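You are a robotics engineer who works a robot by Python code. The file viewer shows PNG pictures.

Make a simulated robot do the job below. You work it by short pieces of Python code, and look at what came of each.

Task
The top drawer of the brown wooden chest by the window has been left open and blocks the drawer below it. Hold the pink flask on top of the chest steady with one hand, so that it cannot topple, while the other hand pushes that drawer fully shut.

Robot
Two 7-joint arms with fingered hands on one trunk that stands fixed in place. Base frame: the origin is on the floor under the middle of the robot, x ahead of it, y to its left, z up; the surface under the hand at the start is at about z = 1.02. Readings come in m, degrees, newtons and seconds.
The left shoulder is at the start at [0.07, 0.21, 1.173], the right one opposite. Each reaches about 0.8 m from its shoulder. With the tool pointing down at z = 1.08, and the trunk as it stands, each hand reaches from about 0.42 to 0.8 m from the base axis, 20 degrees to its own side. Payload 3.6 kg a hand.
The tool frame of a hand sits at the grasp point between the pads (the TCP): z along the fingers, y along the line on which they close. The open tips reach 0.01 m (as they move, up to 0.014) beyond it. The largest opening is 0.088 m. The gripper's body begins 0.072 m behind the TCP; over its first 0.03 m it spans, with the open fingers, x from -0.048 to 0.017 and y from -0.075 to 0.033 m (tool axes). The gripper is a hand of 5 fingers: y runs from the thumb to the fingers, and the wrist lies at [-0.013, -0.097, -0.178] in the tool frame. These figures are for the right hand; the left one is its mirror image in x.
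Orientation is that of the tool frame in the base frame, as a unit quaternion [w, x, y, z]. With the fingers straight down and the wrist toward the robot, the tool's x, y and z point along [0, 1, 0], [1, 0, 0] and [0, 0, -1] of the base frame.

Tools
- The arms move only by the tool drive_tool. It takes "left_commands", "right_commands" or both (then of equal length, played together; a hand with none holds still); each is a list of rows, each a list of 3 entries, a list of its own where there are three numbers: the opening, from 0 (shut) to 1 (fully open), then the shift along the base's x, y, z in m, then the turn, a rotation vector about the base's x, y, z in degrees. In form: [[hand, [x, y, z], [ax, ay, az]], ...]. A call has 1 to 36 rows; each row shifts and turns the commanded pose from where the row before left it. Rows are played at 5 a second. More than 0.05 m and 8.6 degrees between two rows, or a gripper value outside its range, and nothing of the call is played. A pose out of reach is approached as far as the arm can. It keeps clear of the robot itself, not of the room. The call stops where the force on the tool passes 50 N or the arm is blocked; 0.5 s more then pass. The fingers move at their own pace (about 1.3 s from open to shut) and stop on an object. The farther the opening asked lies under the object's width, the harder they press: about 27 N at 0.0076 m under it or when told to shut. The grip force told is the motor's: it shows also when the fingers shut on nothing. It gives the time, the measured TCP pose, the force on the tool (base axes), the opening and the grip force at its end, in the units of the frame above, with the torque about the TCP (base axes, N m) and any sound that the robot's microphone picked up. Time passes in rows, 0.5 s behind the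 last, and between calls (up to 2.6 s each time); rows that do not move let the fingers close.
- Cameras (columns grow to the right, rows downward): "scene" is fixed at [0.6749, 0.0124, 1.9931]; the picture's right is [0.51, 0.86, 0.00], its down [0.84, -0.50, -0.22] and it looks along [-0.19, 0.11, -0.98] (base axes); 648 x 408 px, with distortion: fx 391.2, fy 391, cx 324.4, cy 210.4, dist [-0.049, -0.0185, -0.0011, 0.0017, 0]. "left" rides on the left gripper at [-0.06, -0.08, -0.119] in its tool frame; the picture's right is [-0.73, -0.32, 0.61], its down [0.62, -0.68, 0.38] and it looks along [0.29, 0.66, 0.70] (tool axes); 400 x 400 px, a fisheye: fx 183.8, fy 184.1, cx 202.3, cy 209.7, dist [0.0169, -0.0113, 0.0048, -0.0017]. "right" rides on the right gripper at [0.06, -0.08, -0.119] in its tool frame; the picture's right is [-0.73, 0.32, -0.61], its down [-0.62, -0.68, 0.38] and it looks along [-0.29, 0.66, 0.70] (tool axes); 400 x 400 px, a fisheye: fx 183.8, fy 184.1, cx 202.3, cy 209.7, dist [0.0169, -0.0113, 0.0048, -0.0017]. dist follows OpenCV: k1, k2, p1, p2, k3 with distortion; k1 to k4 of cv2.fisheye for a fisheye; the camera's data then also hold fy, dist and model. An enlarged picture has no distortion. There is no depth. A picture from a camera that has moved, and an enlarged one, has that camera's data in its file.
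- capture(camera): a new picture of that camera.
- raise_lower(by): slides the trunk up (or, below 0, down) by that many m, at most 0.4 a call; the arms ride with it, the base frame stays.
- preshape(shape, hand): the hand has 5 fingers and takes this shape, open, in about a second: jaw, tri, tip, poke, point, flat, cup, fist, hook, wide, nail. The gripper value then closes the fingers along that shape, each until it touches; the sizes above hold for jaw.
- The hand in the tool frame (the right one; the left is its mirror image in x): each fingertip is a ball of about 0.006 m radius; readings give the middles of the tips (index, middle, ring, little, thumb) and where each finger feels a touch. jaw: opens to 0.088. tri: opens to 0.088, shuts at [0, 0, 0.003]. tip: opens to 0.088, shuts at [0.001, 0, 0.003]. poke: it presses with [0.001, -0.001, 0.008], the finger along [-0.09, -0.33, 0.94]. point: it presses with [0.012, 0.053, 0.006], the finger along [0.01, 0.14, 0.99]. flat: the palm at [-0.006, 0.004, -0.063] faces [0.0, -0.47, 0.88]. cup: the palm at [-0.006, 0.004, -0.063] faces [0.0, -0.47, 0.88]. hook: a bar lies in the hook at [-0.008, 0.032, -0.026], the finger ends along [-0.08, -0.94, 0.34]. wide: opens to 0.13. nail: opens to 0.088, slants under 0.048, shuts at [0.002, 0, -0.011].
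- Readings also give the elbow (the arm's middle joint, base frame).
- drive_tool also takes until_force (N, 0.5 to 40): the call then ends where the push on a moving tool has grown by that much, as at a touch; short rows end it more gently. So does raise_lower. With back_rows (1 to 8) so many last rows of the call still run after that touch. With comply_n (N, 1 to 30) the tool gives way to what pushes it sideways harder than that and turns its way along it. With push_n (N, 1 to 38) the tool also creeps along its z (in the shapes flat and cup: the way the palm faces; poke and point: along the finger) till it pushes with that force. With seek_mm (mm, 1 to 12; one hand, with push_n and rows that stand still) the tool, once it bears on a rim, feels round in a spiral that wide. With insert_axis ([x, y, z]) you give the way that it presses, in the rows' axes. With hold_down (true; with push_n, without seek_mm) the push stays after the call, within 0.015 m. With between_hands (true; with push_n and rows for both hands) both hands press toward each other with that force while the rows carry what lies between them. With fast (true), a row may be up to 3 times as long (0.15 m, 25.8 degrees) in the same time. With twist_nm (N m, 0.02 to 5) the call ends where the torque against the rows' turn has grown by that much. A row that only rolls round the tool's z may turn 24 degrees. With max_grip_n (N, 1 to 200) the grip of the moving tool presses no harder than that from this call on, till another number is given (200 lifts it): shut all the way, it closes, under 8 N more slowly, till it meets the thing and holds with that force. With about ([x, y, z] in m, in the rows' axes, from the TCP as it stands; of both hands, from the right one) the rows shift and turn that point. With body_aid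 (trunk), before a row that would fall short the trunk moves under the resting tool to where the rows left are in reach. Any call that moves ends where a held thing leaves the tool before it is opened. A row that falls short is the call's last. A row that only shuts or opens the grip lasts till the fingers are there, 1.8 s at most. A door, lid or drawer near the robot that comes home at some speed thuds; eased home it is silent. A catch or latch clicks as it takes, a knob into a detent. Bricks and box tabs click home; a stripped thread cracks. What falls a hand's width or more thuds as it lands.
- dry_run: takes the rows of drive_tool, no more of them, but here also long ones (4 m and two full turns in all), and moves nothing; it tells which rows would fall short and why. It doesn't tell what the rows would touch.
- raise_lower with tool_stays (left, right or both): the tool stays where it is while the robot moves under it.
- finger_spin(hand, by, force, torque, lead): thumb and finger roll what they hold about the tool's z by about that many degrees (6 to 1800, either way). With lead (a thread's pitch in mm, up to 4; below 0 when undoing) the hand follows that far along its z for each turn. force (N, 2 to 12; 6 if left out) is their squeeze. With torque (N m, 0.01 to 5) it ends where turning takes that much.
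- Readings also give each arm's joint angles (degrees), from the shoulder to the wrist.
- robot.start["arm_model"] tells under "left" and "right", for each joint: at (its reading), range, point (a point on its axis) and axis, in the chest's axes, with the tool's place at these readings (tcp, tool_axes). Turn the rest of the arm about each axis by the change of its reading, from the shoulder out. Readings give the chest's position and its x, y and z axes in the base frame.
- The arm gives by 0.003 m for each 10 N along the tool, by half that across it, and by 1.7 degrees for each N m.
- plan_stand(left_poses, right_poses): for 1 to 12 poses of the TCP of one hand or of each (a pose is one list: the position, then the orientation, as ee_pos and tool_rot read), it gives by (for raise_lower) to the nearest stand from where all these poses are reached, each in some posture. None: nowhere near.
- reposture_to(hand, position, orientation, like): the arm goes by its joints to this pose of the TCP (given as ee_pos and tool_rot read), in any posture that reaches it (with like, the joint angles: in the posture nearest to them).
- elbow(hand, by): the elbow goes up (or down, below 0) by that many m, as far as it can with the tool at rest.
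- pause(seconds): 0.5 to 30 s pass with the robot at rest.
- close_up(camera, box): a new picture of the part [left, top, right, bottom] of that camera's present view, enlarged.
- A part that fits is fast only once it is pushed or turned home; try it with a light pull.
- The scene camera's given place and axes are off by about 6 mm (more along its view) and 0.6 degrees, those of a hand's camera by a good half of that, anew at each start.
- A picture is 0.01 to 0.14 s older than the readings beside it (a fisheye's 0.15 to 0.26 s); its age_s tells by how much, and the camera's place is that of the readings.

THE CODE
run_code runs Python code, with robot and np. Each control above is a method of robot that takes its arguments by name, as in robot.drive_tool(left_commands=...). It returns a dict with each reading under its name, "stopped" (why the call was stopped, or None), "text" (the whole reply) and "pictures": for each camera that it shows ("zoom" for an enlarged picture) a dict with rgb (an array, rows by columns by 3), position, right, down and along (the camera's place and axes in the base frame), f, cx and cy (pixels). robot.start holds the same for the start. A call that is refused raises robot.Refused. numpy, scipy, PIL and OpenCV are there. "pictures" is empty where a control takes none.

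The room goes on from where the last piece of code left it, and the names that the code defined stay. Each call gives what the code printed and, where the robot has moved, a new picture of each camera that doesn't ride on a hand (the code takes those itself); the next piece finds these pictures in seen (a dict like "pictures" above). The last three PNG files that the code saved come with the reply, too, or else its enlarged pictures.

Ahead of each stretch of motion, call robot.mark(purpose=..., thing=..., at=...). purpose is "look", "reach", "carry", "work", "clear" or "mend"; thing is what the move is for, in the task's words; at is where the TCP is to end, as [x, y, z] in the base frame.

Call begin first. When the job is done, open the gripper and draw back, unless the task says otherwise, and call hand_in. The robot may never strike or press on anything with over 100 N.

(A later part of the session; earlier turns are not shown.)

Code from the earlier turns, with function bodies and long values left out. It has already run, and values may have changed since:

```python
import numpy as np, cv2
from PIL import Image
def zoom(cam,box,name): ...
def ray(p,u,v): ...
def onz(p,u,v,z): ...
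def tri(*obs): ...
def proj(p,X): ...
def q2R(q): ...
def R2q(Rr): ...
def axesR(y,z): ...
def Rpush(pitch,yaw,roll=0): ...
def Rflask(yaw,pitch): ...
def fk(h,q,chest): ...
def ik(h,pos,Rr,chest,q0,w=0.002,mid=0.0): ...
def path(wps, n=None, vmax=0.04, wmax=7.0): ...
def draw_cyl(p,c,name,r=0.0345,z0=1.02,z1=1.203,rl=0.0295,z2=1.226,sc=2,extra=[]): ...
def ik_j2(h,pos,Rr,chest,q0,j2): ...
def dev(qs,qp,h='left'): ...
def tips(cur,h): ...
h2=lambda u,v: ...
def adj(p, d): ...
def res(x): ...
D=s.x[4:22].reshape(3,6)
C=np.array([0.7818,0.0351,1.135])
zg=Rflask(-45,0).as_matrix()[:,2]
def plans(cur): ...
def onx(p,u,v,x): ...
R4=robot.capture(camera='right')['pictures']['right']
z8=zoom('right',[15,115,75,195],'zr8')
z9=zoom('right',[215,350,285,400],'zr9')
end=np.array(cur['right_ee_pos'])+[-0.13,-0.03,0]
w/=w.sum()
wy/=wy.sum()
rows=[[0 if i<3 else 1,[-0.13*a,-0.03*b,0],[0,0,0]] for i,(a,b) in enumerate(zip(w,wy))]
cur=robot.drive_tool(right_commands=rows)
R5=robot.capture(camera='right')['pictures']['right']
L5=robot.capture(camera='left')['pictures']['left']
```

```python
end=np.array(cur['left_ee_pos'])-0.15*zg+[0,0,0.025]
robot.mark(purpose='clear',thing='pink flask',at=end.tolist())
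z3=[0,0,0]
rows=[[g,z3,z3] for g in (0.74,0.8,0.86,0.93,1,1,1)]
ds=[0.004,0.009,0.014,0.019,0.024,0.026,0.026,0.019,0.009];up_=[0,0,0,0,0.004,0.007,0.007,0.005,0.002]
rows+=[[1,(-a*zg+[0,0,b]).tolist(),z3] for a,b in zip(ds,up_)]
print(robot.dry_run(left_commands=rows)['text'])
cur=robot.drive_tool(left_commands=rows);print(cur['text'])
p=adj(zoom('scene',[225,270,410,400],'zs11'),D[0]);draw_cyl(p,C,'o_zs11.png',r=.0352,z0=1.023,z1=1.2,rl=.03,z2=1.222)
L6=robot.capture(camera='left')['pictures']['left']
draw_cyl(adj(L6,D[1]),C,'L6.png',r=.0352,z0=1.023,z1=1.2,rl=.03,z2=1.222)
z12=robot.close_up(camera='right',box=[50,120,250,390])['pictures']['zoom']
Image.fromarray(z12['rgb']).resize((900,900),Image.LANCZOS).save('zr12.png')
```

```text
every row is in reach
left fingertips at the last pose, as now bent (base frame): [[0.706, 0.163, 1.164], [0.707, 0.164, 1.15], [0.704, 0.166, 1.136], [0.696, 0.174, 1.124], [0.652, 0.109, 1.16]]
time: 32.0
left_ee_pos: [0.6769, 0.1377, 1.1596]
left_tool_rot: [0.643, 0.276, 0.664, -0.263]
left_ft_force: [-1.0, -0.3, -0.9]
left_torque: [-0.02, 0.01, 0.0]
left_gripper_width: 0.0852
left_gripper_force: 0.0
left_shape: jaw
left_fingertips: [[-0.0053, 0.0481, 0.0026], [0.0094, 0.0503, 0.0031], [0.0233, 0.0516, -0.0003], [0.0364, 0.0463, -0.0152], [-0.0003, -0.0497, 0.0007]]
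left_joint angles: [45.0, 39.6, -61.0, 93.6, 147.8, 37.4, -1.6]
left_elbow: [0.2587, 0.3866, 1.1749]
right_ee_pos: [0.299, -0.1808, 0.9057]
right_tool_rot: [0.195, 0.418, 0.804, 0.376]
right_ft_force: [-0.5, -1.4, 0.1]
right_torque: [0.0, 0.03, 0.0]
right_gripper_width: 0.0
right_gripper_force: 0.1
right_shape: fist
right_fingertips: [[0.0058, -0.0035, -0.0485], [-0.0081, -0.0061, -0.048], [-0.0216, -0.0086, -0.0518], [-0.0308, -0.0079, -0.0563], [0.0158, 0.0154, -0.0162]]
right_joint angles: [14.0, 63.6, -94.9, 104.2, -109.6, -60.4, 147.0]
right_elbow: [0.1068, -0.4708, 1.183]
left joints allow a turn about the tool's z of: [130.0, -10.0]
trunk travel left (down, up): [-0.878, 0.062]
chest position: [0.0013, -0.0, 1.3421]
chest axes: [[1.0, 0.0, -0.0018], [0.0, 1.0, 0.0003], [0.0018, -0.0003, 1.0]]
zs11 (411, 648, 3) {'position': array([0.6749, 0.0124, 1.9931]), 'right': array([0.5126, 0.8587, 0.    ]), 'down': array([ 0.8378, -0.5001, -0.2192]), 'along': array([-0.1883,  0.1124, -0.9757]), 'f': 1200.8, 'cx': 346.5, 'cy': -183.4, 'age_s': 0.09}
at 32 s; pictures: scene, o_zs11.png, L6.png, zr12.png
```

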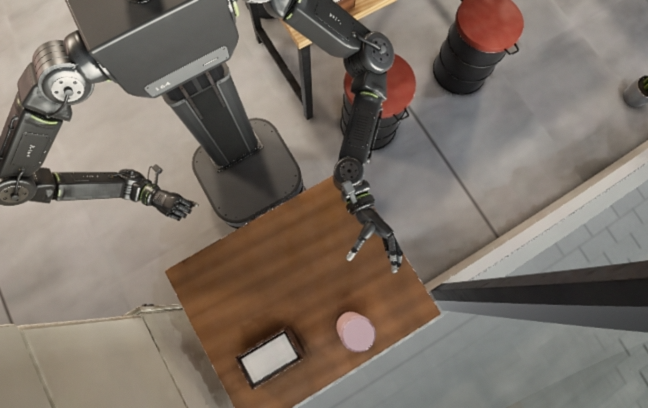

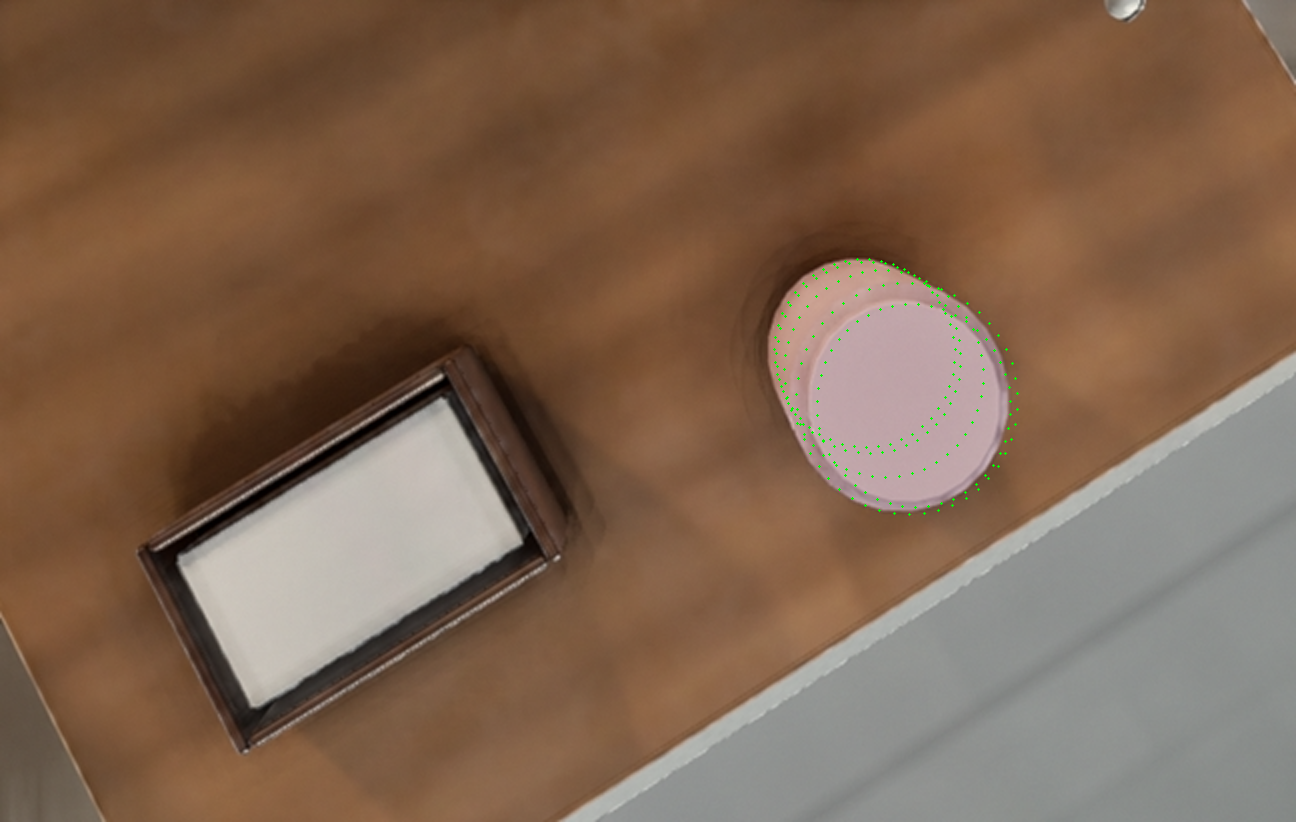

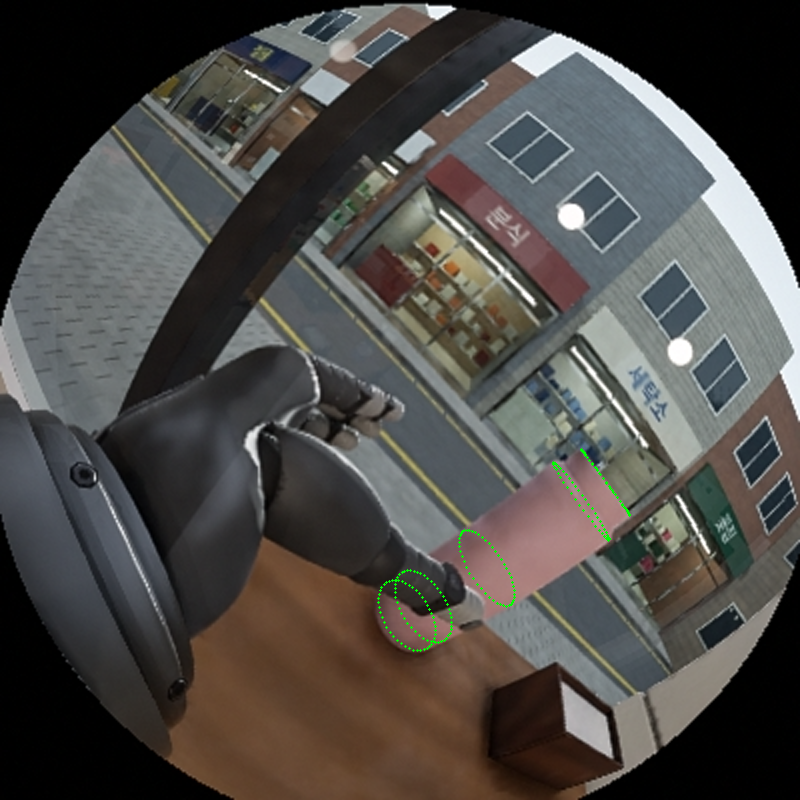

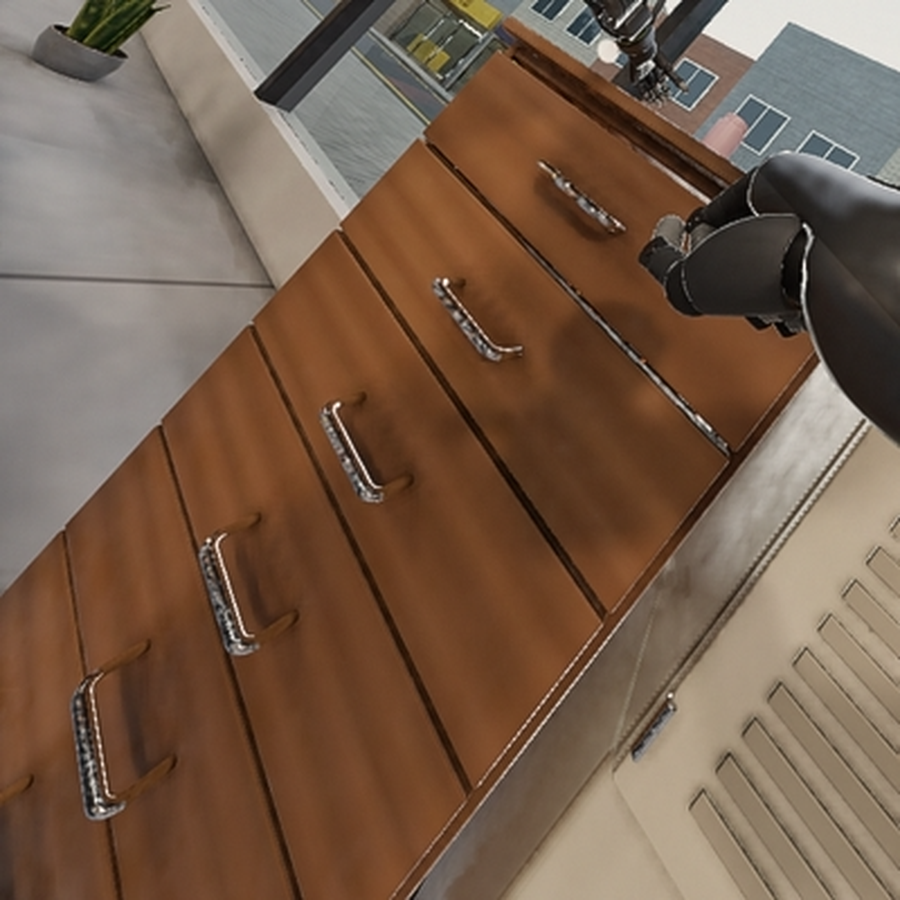

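```python
robot.mark(purpose='clear',thing='top drawer',at=[float(x) for x in cur['right_ee_pos']])
cur=robot.preshape(shape='jaw',hand='right')
print(cur['right_gripper_width'],cur['left_gripper_width'],cur['right_ft_force'],tips(cur,'right'),cur['stopped'])
z13=robot.close_up(camera='right',box=[50,120,250,390])['pictures']['zoom']
Image.fromarray(z13['rgb']).resize((800,800),Image.LANCZOS).save('zr13.png')
```

```text
0.08 0.0852 [-0.4, 0.2, -0.4] [[ 0.3221 -0.158   0.9372]
 [ 0.3288 -0.1712  0.9352]
 [ 0.337  -0.1834  0.9374]
 [ 0.3332 -0.2016  0.9422]
 [ 0.2741 -0.195   0.868 ]] None
at 33 s; pictures: scene, zr13.png
```

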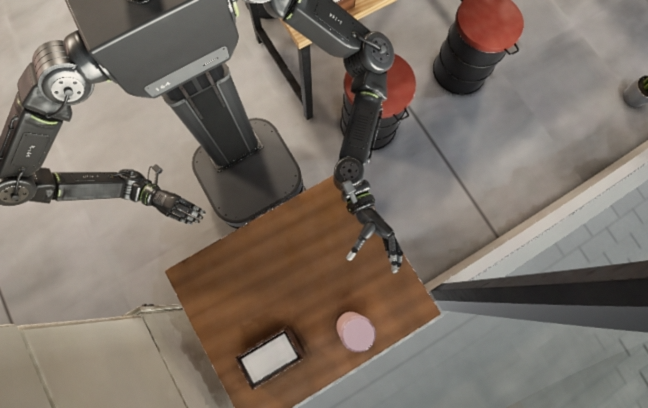

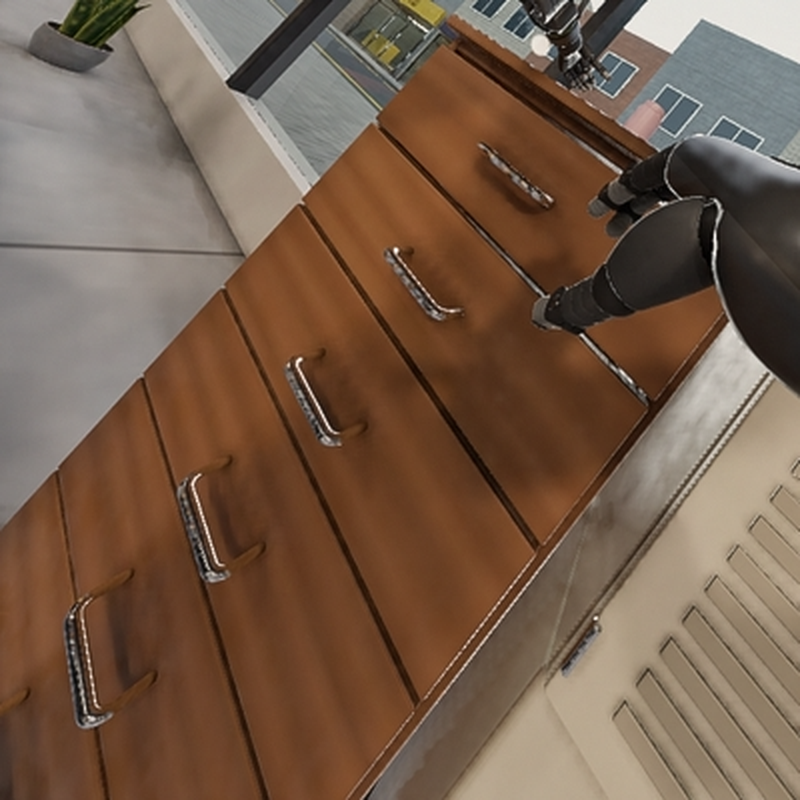

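Request:
hand_in()

```text
Handed in.
```

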